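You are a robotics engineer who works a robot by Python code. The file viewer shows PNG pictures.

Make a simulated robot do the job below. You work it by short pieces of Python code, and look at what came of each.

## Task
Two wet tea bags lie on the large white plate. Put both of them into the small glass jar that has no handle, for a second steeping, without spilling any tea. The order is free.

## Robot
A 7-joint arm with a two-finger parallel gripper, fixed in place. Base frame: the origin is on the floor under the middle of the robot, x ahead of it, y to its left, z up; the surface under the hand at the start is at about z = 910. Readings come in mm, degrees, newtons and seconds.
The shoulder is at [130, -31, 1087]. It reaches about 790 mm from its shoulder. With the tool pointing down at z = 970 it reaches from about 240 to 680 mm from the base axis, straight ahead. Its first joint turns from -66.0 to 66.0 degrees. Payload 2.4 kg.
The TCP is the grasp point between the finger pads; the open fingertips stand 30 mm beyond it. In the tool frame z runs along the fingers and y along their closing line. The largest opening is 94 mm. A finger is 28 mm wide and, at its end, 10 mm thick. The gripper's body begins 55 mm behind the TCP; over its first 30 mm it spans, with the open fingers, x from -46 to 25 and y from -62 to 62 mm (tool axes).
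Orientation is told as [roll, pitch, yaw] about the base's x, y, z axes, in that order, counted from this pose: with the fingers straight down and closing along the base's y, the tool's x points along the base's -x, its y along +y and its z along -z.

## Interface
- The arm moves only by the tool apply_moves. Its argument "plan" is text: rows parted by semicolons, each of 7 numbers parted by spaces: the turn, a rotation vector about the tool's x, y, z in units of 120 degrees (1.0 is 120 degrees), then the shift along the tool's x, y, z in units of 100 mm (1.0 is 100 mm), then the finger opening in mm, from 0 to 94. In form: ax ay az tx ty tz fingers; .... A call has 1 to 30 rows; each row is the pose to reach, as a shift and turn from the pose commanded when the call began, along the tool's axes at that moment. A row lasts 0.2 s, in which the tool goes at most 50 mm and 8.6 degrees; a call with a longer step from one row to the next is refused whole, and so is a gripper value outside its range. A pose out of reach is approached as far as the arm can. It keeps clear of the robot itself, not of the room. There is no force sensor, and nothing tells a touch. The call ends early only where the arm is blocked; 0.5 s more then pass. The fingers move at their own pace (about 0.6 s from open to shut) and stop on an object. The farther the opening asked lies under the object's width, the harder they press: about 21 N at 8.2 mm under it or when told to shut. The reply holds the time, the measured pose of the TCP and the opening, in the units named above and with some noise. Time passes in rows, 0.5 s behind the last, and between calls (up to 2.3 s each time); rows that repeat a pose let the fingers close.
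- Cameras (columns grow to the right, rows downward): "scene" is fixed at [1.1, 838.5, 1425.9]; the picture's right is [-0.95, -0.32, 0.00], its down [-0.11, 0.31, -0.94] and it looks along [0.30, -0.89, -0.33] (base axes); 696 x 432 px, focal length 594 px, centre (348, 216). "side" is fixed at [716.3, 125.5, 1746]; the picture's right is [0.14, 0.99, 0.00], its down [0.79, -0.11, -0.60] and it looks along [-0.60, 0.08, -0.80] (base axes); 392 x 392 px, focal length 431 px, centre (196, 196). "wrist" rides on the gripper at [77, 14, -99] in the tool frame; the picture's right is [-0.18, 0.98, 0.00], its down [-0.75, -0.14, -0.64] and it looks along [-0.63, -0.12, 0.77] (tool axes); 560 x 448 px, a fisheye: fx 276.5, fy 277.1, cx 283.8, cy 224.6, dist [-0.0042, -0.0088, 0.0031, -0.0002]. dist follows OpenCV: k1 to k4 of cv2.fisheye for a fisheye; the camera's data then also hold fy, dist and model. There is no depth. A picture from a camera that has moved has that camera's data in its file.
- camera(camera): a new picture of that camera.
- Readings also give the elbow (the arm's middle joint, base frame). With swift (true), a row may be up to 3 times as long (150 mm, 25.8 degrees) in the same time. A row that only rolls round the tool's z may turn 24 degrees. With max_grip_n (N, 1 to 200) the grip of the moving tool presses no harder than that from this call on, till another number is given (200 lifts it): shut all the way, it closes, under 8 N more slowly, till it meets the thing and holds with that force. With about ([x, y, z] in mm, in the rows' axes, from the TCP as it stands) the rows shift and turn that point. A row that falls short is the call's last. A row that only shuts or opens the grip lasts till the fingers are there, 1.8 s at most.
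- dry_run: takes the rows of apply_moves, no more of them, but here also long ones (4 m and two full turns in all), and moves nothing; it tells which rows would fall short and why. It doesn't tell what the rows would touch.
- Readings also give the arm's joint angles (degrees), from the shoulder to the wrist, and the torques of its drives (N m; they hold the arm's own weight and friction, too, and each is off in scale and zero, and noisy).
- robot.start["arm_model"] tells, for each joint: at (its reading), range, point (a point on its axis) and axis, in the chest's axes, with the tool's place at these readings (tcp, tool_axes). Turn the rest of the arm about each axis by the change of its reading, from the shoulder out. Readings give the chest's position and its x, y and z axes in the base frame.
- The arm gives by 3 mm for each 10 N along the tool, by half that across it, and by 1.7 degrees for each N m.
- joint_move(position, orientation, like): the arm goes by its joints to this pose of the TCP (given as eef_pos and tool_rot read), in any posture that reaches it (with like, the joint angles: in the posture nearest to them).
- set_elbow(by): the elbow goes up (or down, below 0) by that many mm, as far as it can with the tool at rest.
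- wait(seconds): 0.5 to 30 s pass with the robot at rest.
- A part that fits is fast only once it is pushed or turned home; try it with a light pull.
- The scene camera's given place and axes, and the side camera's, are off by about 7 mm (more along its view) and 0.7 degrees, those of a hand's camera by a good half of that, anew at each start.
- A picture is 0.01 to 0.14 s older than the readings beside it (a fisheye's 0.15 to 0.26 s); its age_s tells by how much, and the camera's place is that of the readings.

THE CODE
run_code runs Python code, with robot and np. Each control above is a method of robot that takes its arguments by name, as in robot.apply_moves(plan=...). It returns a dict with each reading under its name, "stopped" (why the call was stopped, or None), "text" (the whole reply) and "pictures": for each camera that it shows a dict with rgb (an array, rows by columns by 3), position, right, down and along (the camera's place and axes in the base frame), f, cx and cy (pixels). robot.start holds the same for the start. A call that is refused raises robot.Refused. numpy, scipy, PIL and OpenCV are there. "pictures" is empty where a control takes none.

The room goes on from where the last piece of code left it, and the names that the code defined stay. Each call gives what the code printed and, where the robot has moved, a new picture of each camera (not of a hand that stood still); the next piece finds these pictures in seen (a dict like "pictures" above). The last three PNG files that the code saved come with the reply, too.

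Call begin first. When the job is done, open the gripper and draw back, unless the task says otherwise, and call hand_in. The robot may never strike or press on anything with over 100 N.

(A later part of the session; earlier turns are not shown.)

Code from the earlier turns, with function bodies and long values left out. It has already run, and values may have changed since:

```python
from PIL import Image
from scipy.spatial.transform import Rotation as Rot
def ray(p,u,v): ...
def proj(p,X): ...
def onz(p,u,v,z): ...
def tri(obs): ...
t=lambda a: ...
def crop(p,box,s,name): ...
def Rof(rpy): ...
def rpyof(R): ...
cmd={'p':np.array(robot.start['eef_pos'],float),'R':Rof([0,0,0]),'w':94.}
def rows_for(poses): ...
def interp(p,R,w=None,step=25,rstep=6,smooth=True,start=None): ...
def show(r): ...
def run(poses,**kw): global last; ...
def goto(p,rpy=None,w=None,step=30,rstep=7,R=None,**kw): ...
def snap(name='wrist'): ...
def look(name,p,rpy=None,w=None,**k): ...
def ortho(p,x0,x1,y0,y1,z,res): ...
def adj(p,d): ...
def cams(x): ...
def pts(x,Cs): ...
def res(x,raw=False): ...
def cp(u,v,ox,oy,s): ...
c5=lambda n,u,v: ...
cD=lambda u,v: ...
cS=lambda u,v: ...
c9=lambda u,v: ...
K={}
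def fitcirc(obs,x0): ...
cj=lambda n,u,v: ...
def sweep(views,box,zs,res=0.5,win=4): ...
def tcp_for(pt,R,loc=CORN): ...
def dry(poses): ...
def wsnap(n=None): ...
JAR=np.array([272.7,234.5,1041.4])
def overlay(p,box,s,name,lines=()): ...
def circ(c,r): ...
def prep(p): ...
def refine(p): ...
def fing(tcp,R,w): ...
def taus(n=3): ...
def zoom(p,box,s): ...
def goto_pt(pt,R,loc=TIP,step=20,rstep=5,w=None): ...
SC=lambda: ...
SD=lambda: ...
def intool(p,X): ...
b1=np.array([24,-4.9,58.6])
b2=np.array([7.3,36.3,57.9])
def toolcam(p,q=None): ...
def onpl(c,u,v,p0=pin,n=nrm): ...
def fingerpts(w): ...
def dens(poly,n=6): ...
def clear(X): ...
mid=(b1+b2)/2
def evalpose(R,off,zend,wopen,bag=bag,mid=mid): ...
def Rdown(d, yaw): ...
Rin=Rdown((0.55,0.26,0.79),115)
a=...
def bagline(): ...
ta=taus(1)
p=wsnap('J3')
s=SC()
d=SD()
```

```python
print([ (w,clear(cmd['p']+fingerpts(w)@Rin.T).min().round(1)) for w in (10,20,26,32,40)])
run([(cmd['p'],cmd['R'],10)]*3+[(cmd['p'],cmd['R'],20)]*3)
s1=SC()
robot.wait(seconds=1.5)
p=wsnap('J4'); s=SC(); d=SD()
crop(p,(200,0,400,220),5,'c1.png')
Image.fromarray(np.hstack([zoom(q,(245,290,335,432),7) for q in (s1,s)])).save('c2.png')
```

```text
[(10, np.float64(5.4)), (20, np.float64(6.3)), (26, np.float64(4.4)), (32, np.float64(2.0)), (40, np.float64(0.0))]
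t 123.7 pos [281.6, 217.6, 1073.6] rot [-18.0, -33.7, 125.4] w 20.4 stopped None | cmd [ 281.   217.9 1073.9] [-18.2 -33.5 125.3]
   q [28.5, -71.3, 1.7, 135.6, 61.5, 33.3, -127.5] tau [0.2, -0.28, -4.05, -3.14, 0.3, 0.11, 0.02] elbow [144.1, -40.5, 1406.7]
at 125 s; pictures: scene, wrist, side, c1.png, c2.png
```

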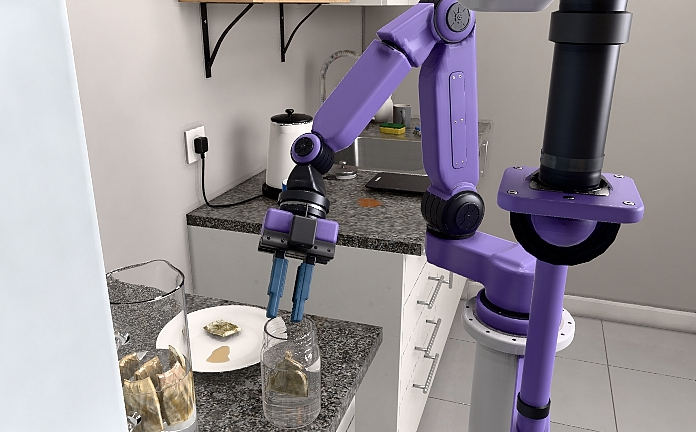

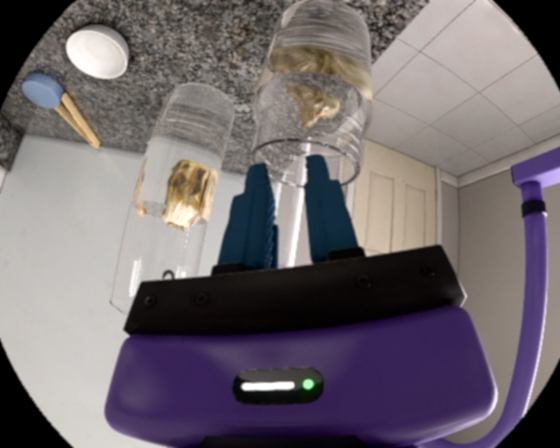

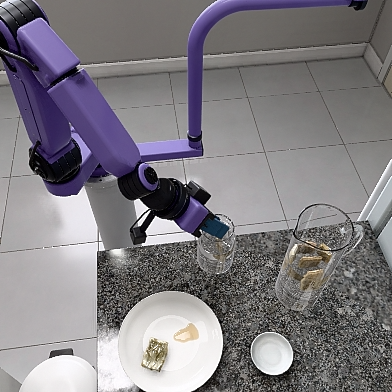

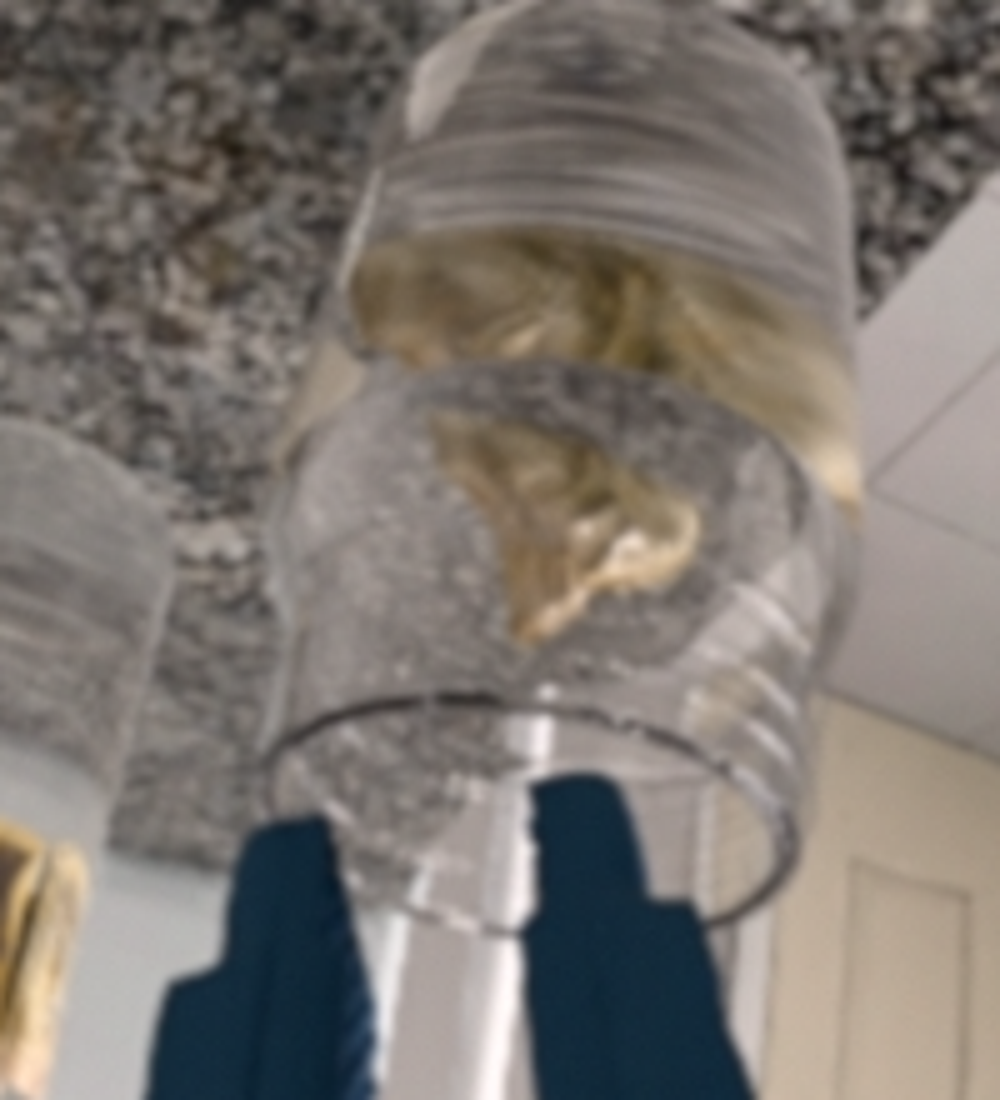

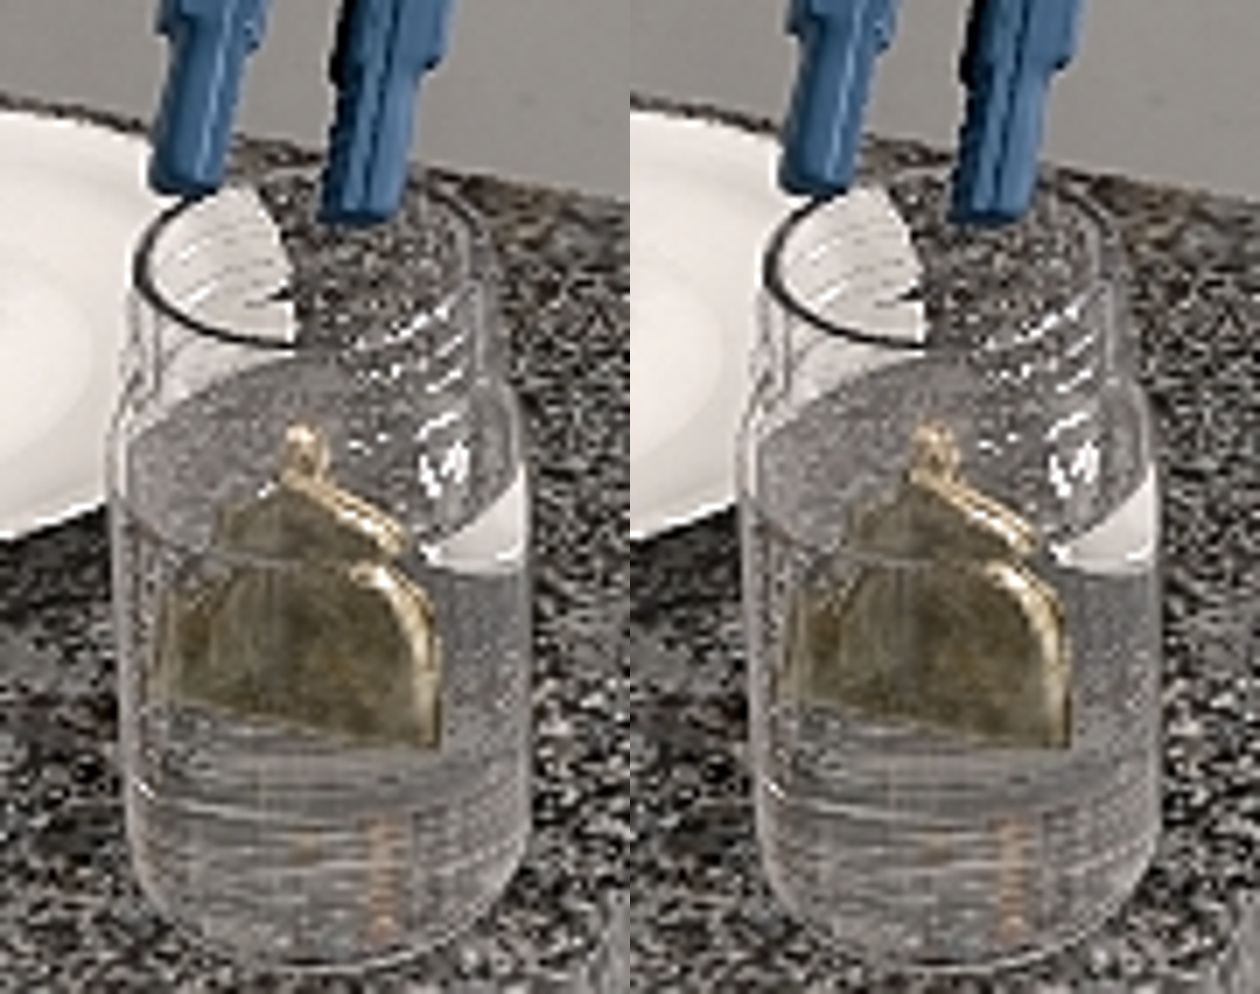

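```python
goto(cmd['p']+[0,0,50],step=15)
goto([420,120,1125],[0,-10,115],step=35)
goto([460,100,1090],[0,0,-23],rstep=8.4,w=48)
ca=np.array([460.1,89.6]);ax=np.array([np.cos(np.radians(-23)),np.sin(np.radians(-23))]);ay=np.array([-ax[1],ax[0]])
RgA=Rof([0,45,-23])
cA=ca+13*ax
goto(tcp_for([*cA,955],RgA),R=RgA); robot.wait(seconds=0.6)
p=refine(wsnap('A1'))
overlay(p,(160,60,420,280),5,'c1.png',[([K['A'+i] for i in '12341'],(0,255,0))]+fing(tcp_for([*cA,918],RgA),RgA,48))
crop(SC(),(245,290,335,432),7,'c2.png')
```

```text
t 126.6 pos [280.9, 215.4, 1124.2] rot [-18.0, -33.6, 125.4] w 20.4 stopped None | cmd [ 281.   217.9 1123.9] [-18.2 -33.5 125.3]
   q [27.4, -69.8, -5.7, 130.4, 47.8, 40.9, -110.6] tau [0.63, -0.05, -3.48, -3.55, 0.38, -0.05, -0.02] elbow [118.0, -62.7, 1411.1]
t 128.8 pos [418.9, 119.2, 1123.6] rot [0.0, -10.1, 114.8] w 20.4 stopped None | cmd [ 420.  120. 1125.] [  0. -10. 115.]
   q [25.5, -50.5, 12.3, 100.6, 10.8, 67.4, -94.2] tau [-0.01, -0.31, -6.2, -3.25, 0.16, -0.06, 0.05] elbow [201.3, -20.1, 1397.1]
t 134.2 pos [459.8, 99.6, 1090.0] rot [0.1, -0.1, -23.1] w 48.6 stopped None | cmd [ 460.  100. 1090.] [  0.   0. -23.]
   q [11.6, -32.6, 15.4, 103.1, 0.0, 61.3, 44.1] tau [0.51, -0.29, -6.52, -3.27, -0.01, 0.01, -0.03] elbow [225.9, 13.3, 1394.7]
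t 136.6 pos [482.2, 78.8, 986.9] rot [-0.1, 44.9, -23.1] w 48.6 stopped None | cmd [482.5  80.1 986.1] [  0.  45. -23.]
   q [12.5, -18.9, 54.4, 72.6, 20.4, 93.7, 23.2] tau [-0.17, -0.33, -9.16, -2.24, 0.23, 0.58, 0.05] elbow [381.9, -0.4, 1268.4]
refine n 219 d [ 1.85 -0.12  0.07  0.11 -0.17 -0.05] rms 0.16 tcp [481.37  80.58 987.3 ] [ -0.24  44.88 -23.25] corner [472.48  85.35 954.96]
at 137 s; pictures: scene, wrist, side, c1.png, c2.png
```

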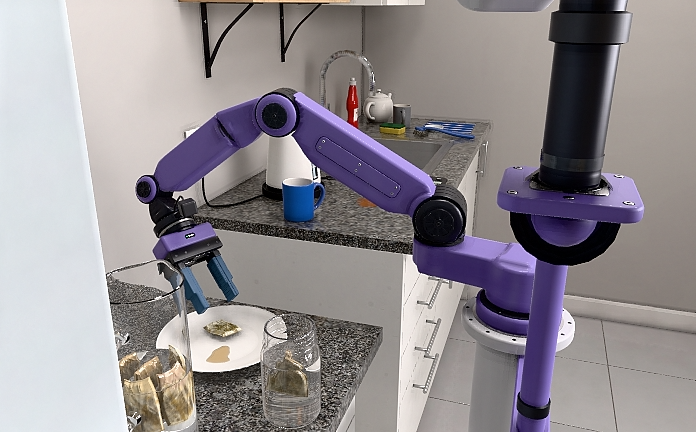

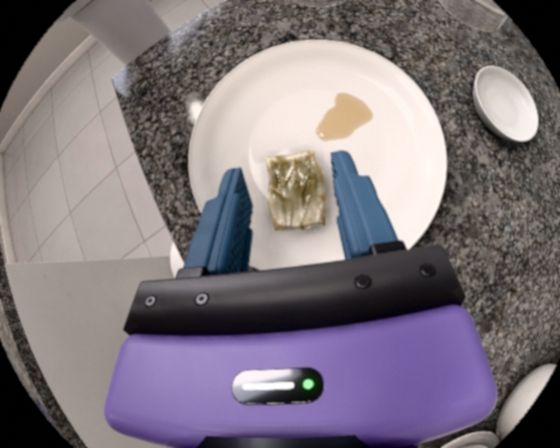

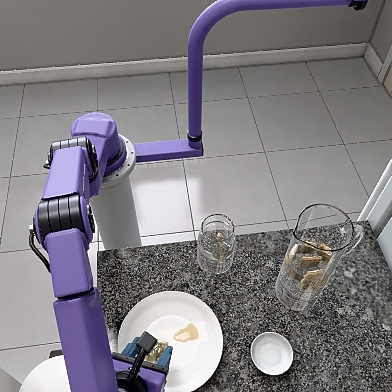

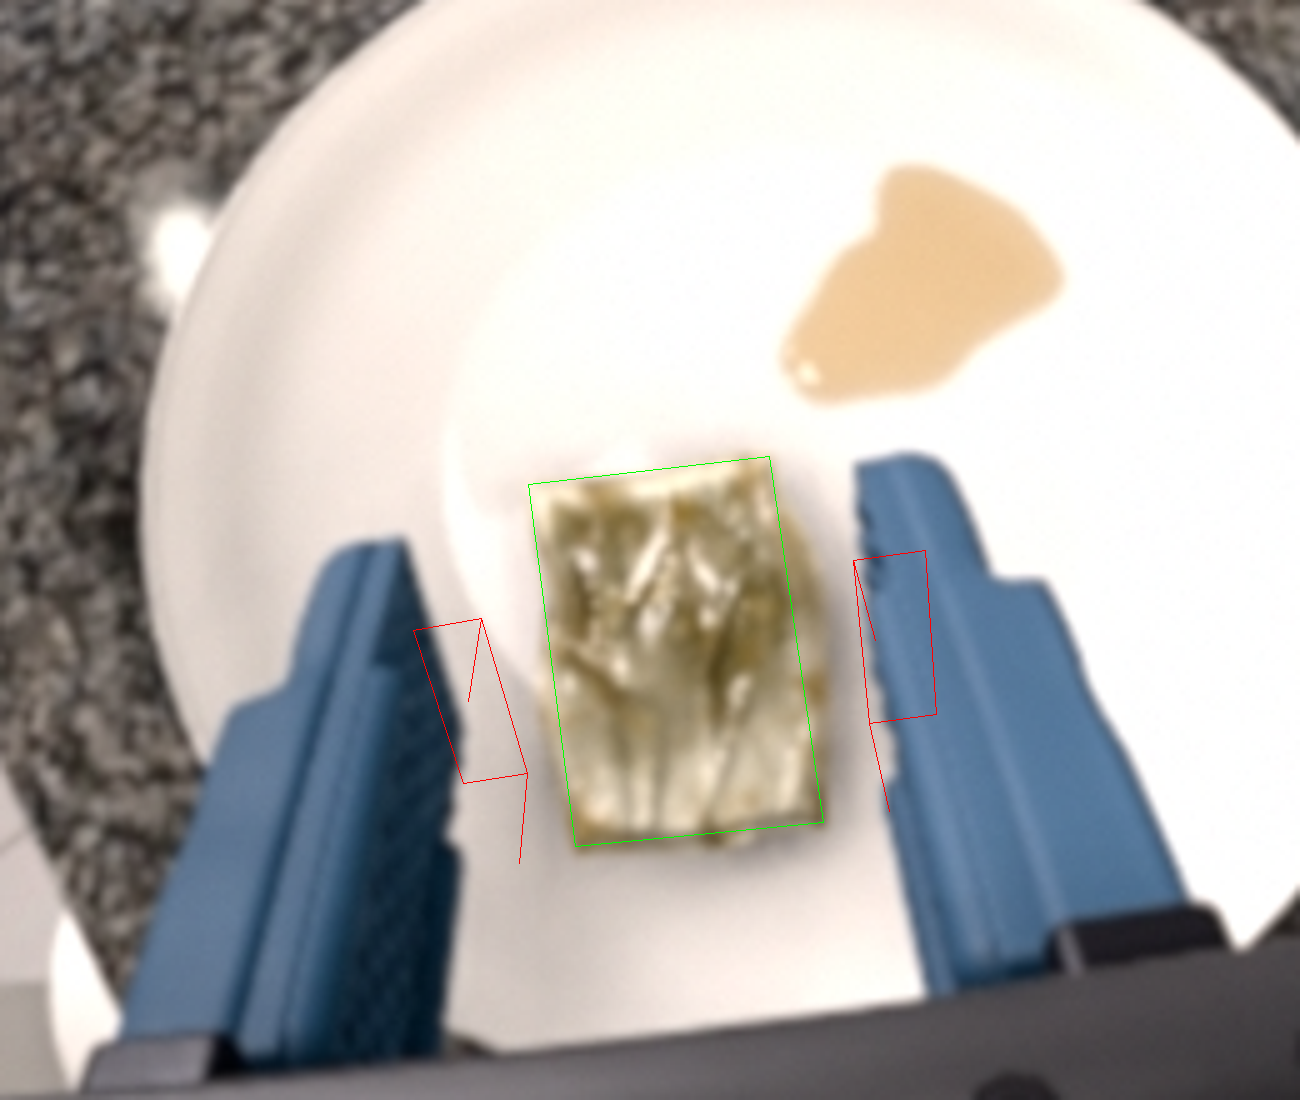

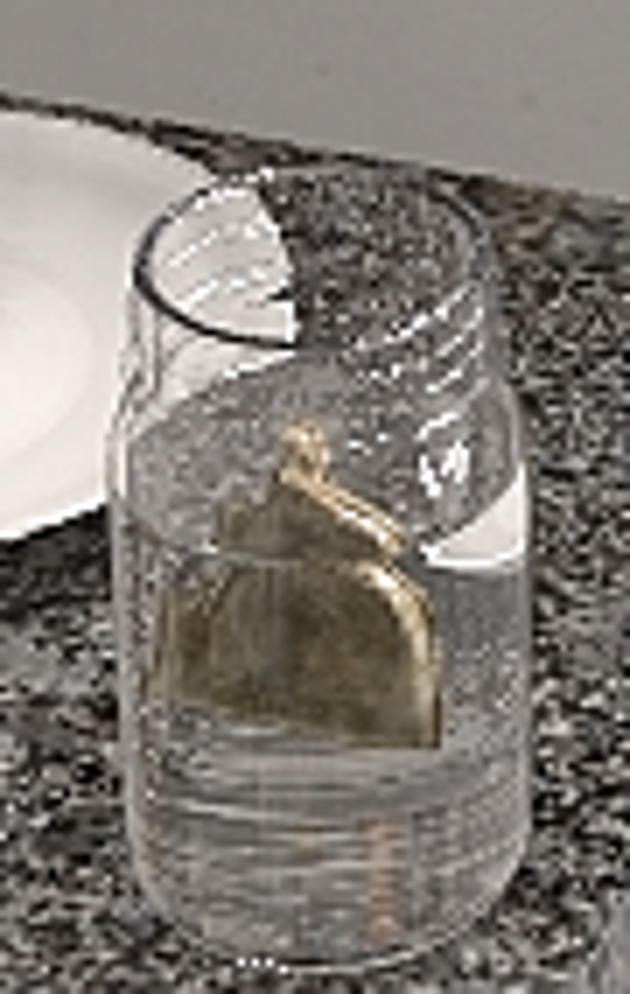

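```python
cA=ca+11.5*ax+0.0*ay
goto(tcp_for([*cA,928],RgA),R=RgA,w=44,step=12); t0=taus(3); p=refine(wsnap('A2'))
for z in (922,920,919,918,917,916):
    goto(tcp_for([*cA,z],RgA),R=RgA,step=5); t1=taus(2); print(z,t1-t0)
    if abs(t1[5]-t0[5])>0.12: print('touch');break
p=refine(wsnap('A3'))
overlay(p,(160,60,420,280),5,'c1.png',[([K['A'+i] for i in '12341'],(0,255,0))]+fing(p['pt'],p['Rt'],44))
```

```text
t 138.3 pos [479.1, 80.2, 958.3] rot [-0.1, 44.8, -23.1] w 44.2 stopped None | cmd [481.1  80.7 959.1] [  0.  45. -23.]
   q [12.3, -18.9, 57.5, 73.2, 20.4, 90.2, 22.0] tau [0.52, -0.39, -9.85, -2.0, 0.23, 0.63, -0.02] elbow [387.4, 1.7, 1251.3]
refine n 125 d [ 1.1   0.75  0.65  0.04 -0.17 -0.02] rms 0.18 tcp [479.44  81.11 959.53] [ -0.19  44.86 -23.24] corner [470.58  85.9  927.19]
t 140.5 pos [480.8, 79.4, 952.3] rot [-0.1, 44.9, -23.1] w 44.2 stopped None | cmd [481.1  80.7 953.1] [  0.  45. -23.]
   q [12.3, -18.8, 58.3, 73.1, 20.3, 89.6, 21.8] tau [-0.14, -0.3, -9.46, -2.18, 0.28, 0.66, 0.01] elbow [389.2, -0.4, 1250.5]
922 [ 0.03  0.07  0.05  0.11 -0.02 -0.01 -0.01]
t 142.0 pos [480.0, 80.0, 950.4] rot [-0.1, 44.8, -23.1] w 44.2 stopped None | cmd [481.1  80.7 951.1] [  0.  45. -23.]
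   q [12.3, -18.8, 58.5, 73.0, 20.3, 89.4, 21.7] tau [0.05, -0.21, -9.37, -2.42, 0.24, 0.66, -0.01] elbow [389.8, 3.3, 1249.2]
920 [-0.01 -0.03 -0.07  0.08 -0.02  0.01  0.  ]
t 143.5 pos [481.1, 81.5, 950.1] rot [-0.2, 44.9, -23.1] w 44.2 stopped None | cmd [481.1  80.7 950.1] [  0.  45. -23.]
   q [12.3, -18.8, 58.6, 73.0, 20.3, 89.3, 21.7] tau [0.33, -0.14, -9.44, -2.52, 0.23, 0.67, -0.02] elbow [389.3, -0.7, 1247.5]
919 [-0.   -0.05 -0.01  0.13 -0.03 -0.   -0.  ]
t 145.0 pos [479.7, 80.4, 947.9] rot [-0.1, 44.9, -23.1] w 44.2 stopped None | cmd [481.1  80.7 949.1] [  0.  45. -23.]
   q [12.3, -18.8, 58.8, 73.0, 20.3, 89.2, 21.6] tau [0.12, -0.16, -9.44, -2.32, 0.22, 0.65, -0.01] elbow [393.0, 1.4, 1250.1]
918 [ 0.02  0.05 -0.07  0.15 -0.02  0.   -0.01]
t 146.5 pos [479.7, 79.6, 947.7] rot [-0.1, 44.9, -23.1] w 44.2 stopped None | cmd [481.1  80.7 948.1] [  0.  45. -23.]
   q [12.3, -18.8, 58.9, 73.0, 20.3, 89.1, 21.6] tau [0.18, 0.01, -9.54, -2.38, 0.24, 0.67, 0.0] elbow [393.0, 1.4, 1250.1]
917 [ 0.01  0.06 -0.13  0.07 -0.01  0.   -0.01]
t 147.8 pos [479.8, 79.6, 947.7] rot [-0.1, 44.9, -23.1] w 44.2 stopped None | cmd [481.1  80.7 947.1] [  0.  45. -23.]
   q [12.3, -18.8, 58.9, 73.0, 20.3, 89.1, 21.6] tau [0.21, -0.32, -9.63, -2.07, 0.23, 0.72, 0.03] elbow [393.0, 1.4, 1250.1]
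916 [-0.03  0.13  0.03  0.1  -0.01 -0.01 -0.01]
refine n 101 d [-1.01  0.4  -0.16  0.03 -0.16 -0.04] rms 0.22 tcp [479.6   80.9  948.25] [ -0.24  44.89 -23.24] corner [470.7   85.67 915.92]
at 149 s; pictures: scene, wrist, side, c1.png
```

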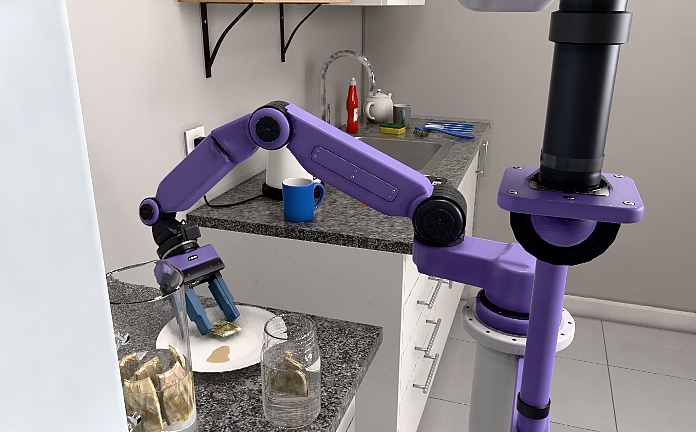

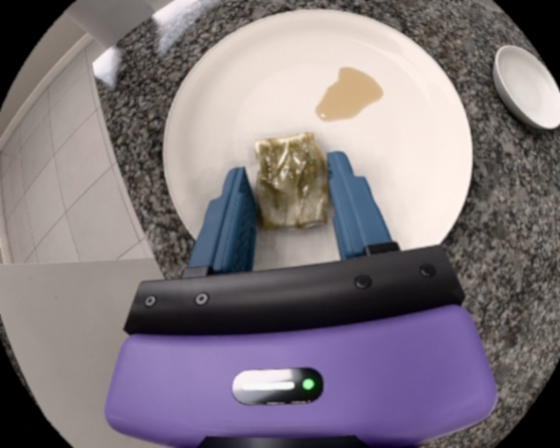

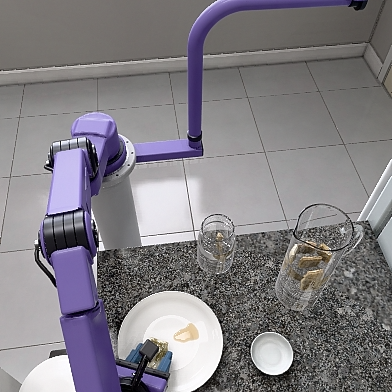

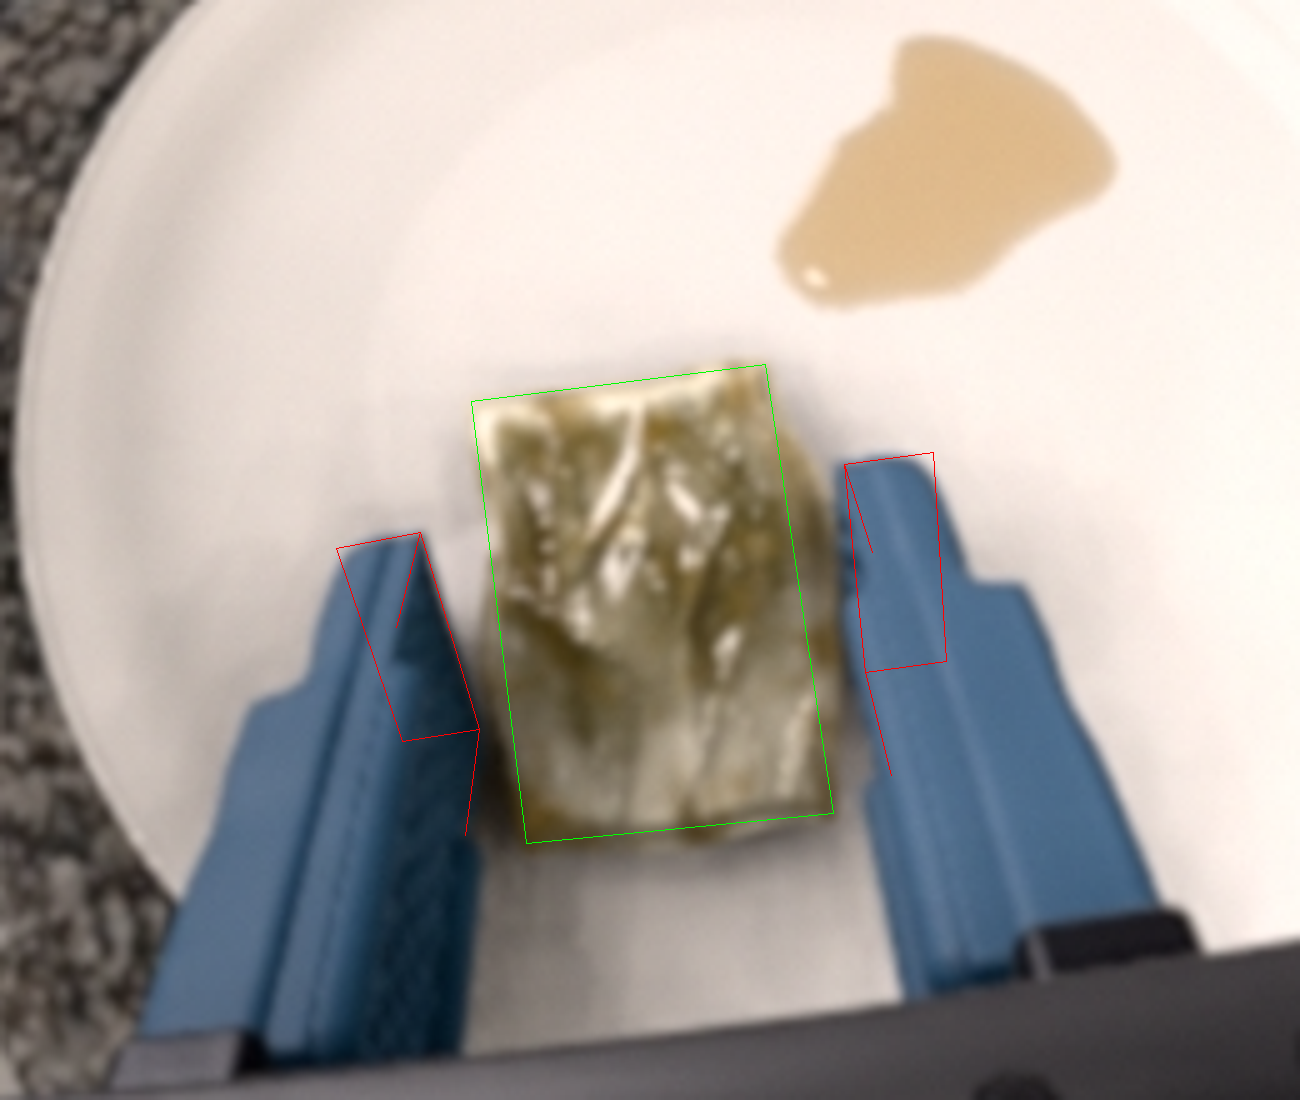

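```python
ims=[]
for w in (37,32,27):
    r=run([(cmd['p'],cmd['R'],w)]*3,max_grip_n=1); print(robot.wait(seconds=0.6)['width'])
    ims.append(zoom(wsnap(),(225,110,355,250),5))
Image.fromarray(np.hstack(ims)).save('c1.png')
crop(SC(),(170,295,270,375),10,'c2.png')
```

```text
t 149.8 pos [479.8, 79.6, 947.7] rot [-0.1, 44.9, -23.1] w 35.5 stopped None | cmd [481.1  80.7 947.1] [  0.  45. -23.]
   q [12.3, -18.8, 58.9, 73.0, 20.3, 89.1, 21.6] tau [0.15, -0.25, -9.69, -2.21, 0.25, 0.7, 0.02] elbow [393.0, 1.4, 1250.1]
35.5
t 151.6 pos [479.8, 79.6, 947.7] rot [-0.1, 44.9, -23.1] w 34.8 stopped None | cmd [481.1  80.7 947.1] [  0.  45. -23.]
   q [12.3, -18.8, 58.9, 73.0, 20.3, 89.1, 21.6] tau [0.31, -0.29, -9.6, -2.09, 0.23, 0.71, 0.01] elbow [393.0, 1.4, 1250.1]
32.5
t 154.5 pos [479.8, 79.6, 947.7] rot [-0.1, 44.9, -23.1] w 26.5 stopped None | cmd [481.1  80.7 947.1] [  0.  45. -23.]
   q [12.3, -18.8, 58.9, 73.0, 20.3, 89.1, 21.6] tau [0.23, -0.19, -9.61, -2.29, 0.25, 0.7, 0.01] elbow [393.0, 1.4, 1250.1]
26.5
at 155 s; pictures: scene, wrist, side, c1.png, c2.png
```

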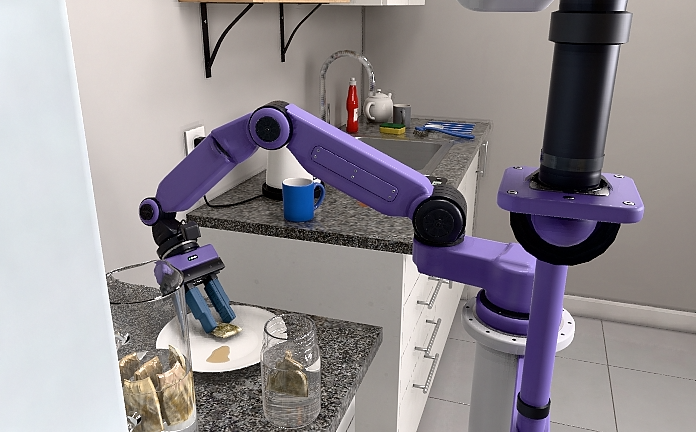

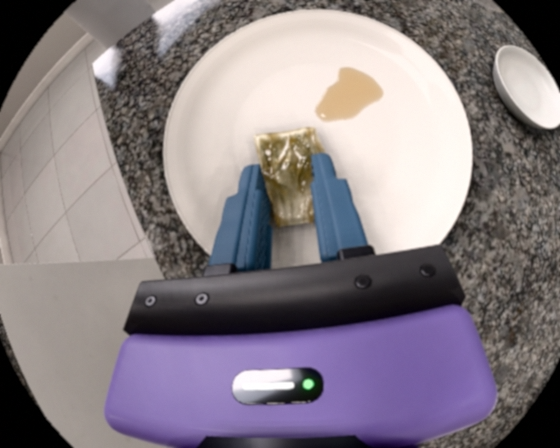

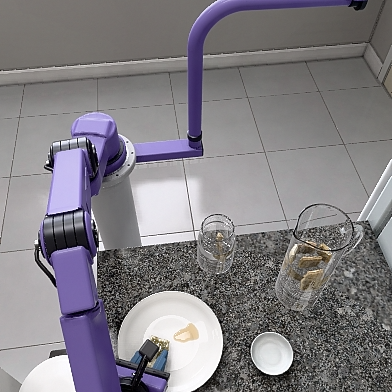

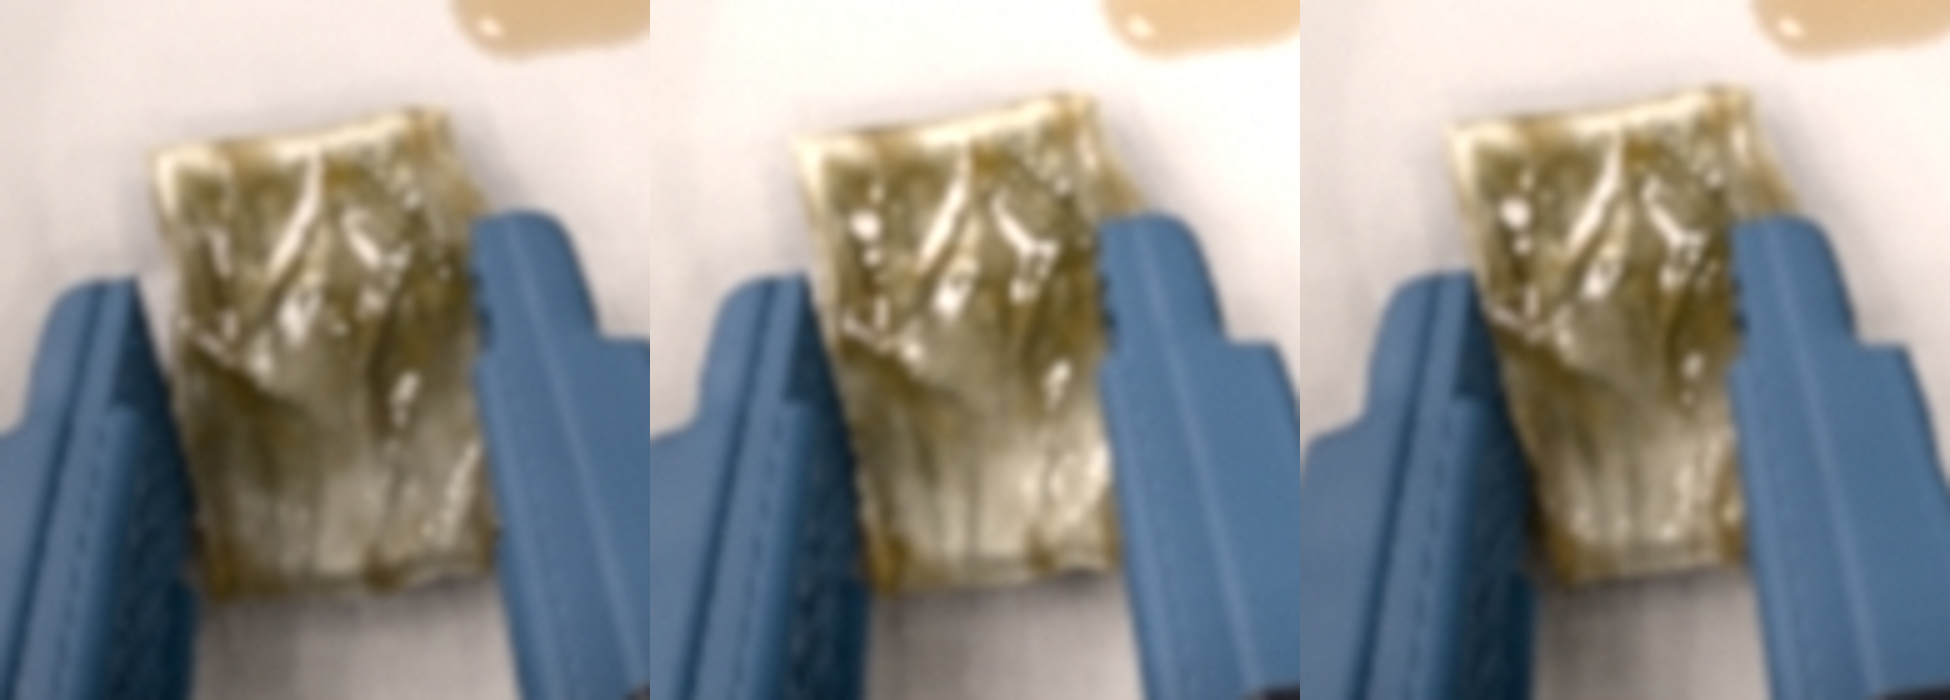

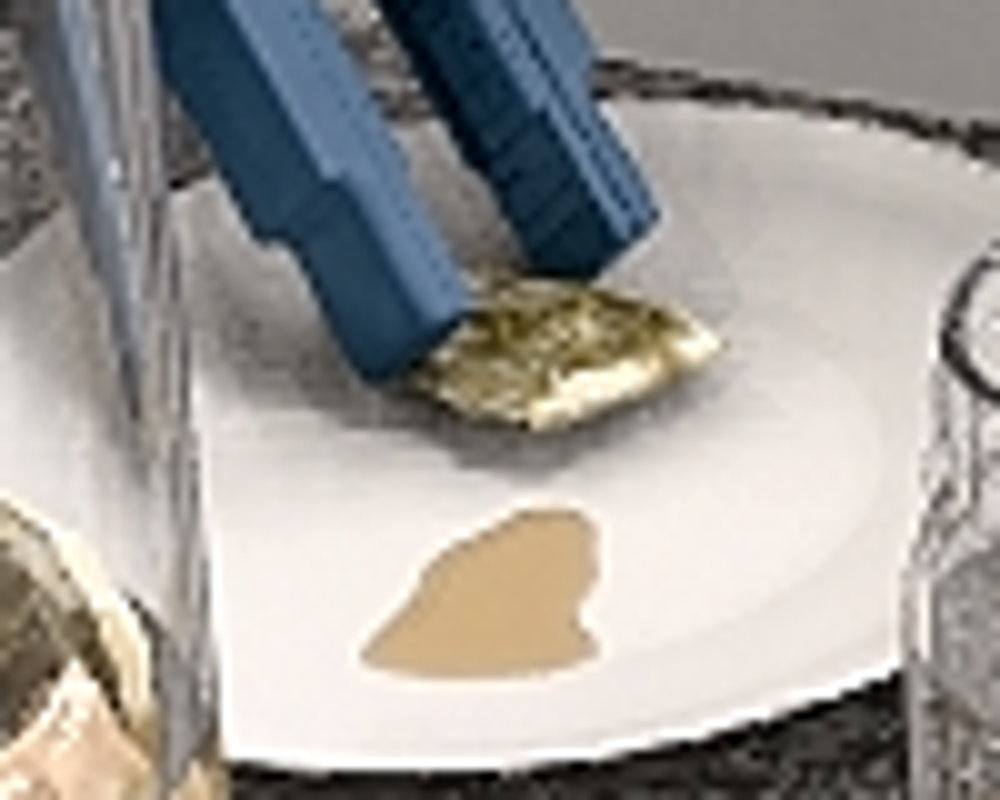

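```python
goto(cmd['p']+[0,0,14],step=4); print(robot.wait(seconds=0.8)['width'])
p1=wsnap(); s1=SC()
goto(cmd['p']+[0,0,18],step=5); print(robot.wait(seconds=1.5)['width'])
p2=wsnap(); s2=SC()
Image.fromarray(np.hstack([zoom(q,(225,110,355,250),6) for q in (p1,p2)])).save('c1.png')
Image.fromarray(np.hstack([zoom(q,(170,280,270,375),8) for q in (s1,s2)])).save('c2.png')
```

```text
t 156.4 pos [482.2, 79.1, 962.6] rot [-0.1, 44.9, -23.1] w 26.4 stopped None | cmd [481.1  80.7 961.1] [  0.  45. -23.]
   q [12.2, -18.5, 57.3, 72.7, 20.2, 90.8, 22.1] tau [0.16, -0.16, -9.66, -2.24, 0.22, 0.73, 0.04] elbow [391.3, 2.8, 1257.9]
26.4
t 158.7 pos [480.8, 80.4, 978.5] rot [-0.1, 44.9, -23.1] w 26.4 stopped None | cmd [481.1  80.7 979.1] [  0.  45. -23.]
   q [12.1, -18.5, 55.0, 73.3, 20.3, 92.5, 22.8] tau [0.12, -0.03, -9.45, -2.47, 0.26, 0.74, 0.03] elbow [382.0, 2.0, 1265.4]
26.4
at 160 s; pictures: scene, wrist, side, c1.png, c2.png
```

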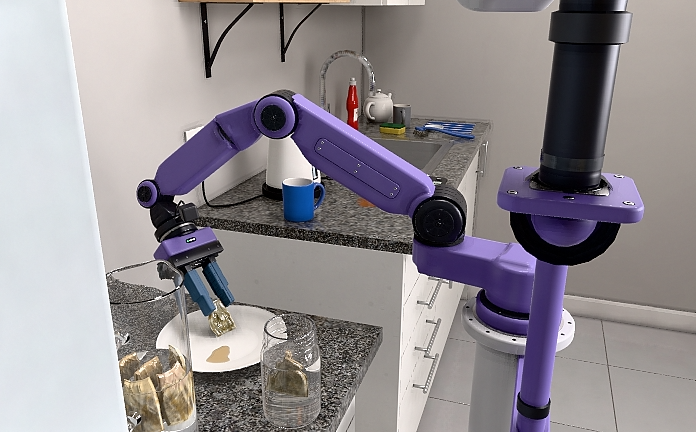

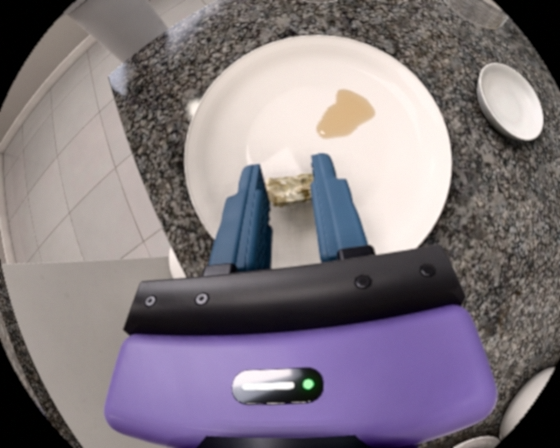

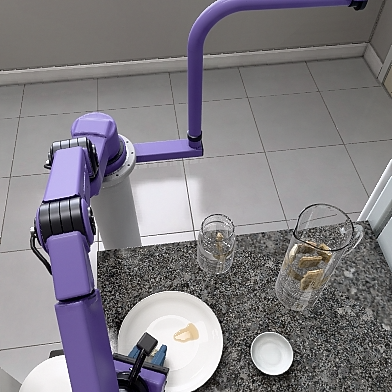

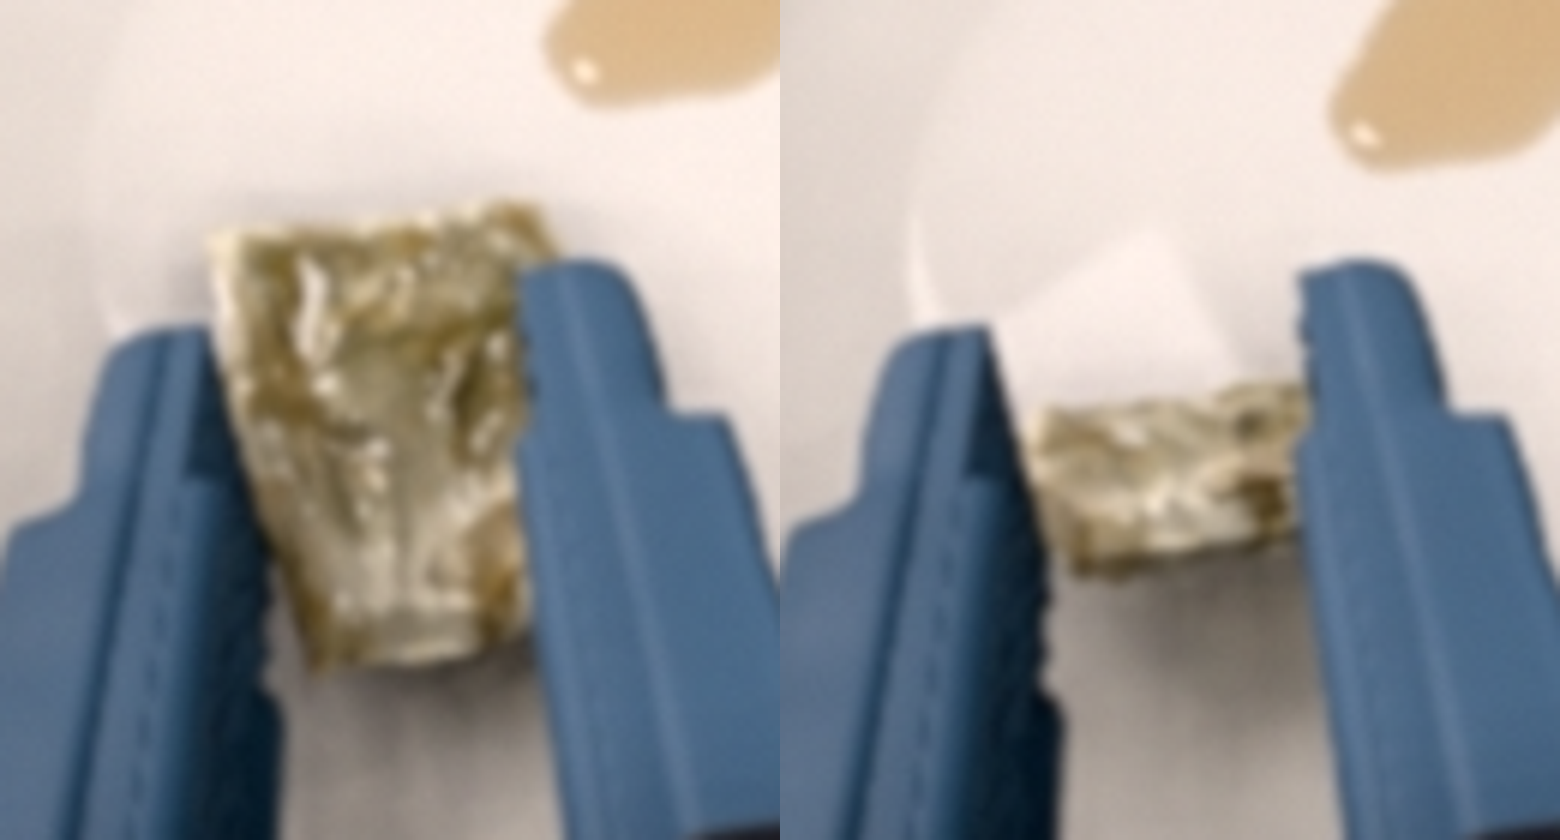

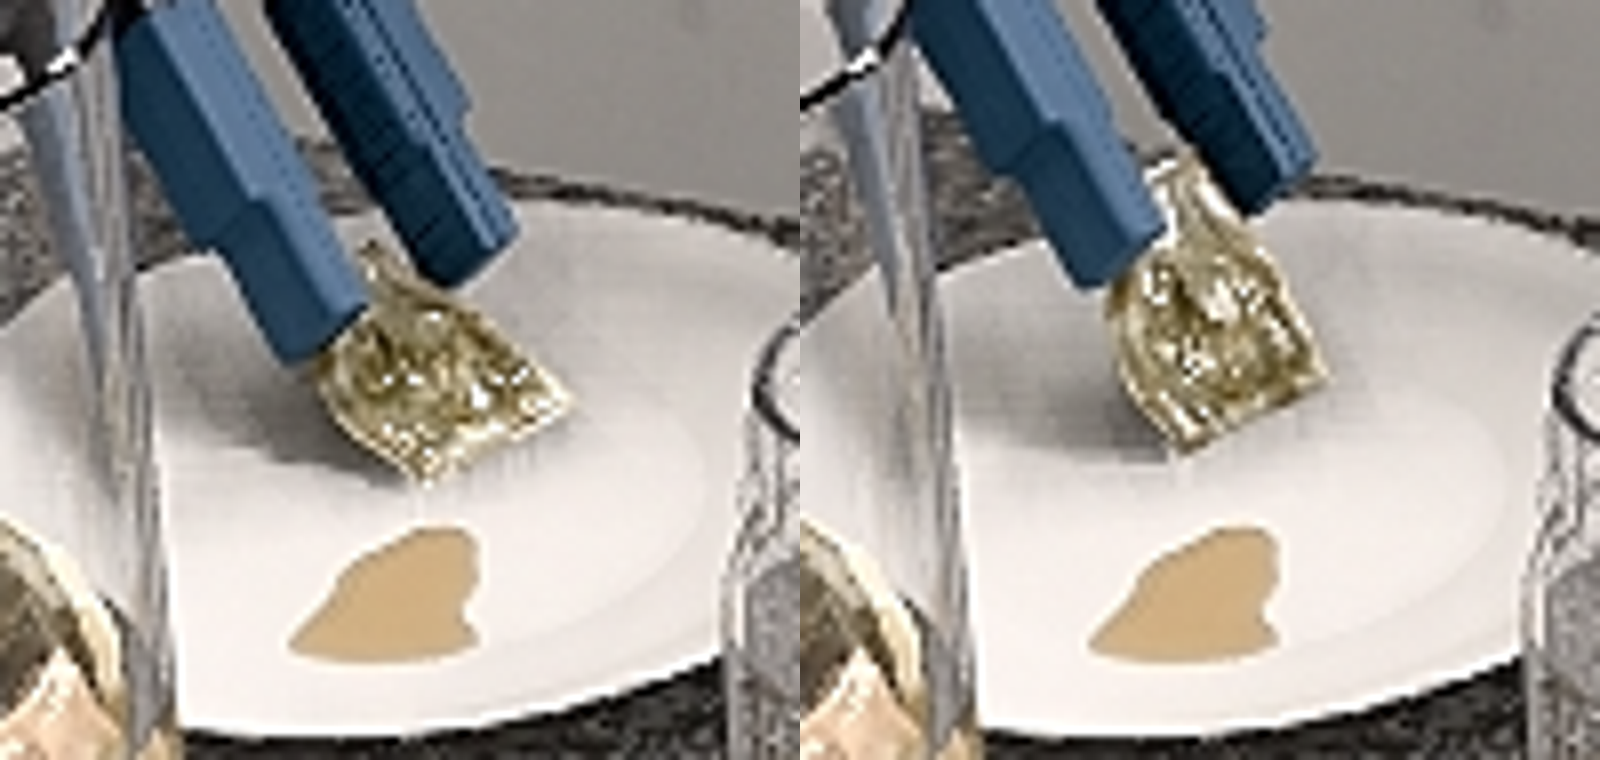

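```python
goto(cmd['p']+[0,0,12],step=4); print(robot.wait(seconds=0.8)['width'])
p1=wsnap(); s1=SC()
print(robot.wait(seconds=6)['width'])
p2=wsnap(); s2=SC()
Image.fromarray(np.hstack([zoom(q,(235,140,345,240),7) for q in (p1,p2)])).save('c1.png')
Image.fromarray(np.hstack([zoom(q,(175,275,255,370),9) for q in (s1,s2)])).save('c2.png')
```

```text
t 161.5 pos [480.1, 79.0, 991.5] rot [-0.1, 44.9, -23.1] w 26.4 stopped None | cmd [481.1  80.7 991.1] [  0.  45. -23.]
   q [12.0, -18.4, 53.6, 73.2, 20.3, 93.8, 23.3] tau [0.12, -0.29, -9.52, -2.29, 0.24, 0.72, 0.03] elbow [379.8, 0.2, 1268.9]
26.4
26.4
at 169 s; pictures: scene, wrist, side, c1.png, c2.png
```

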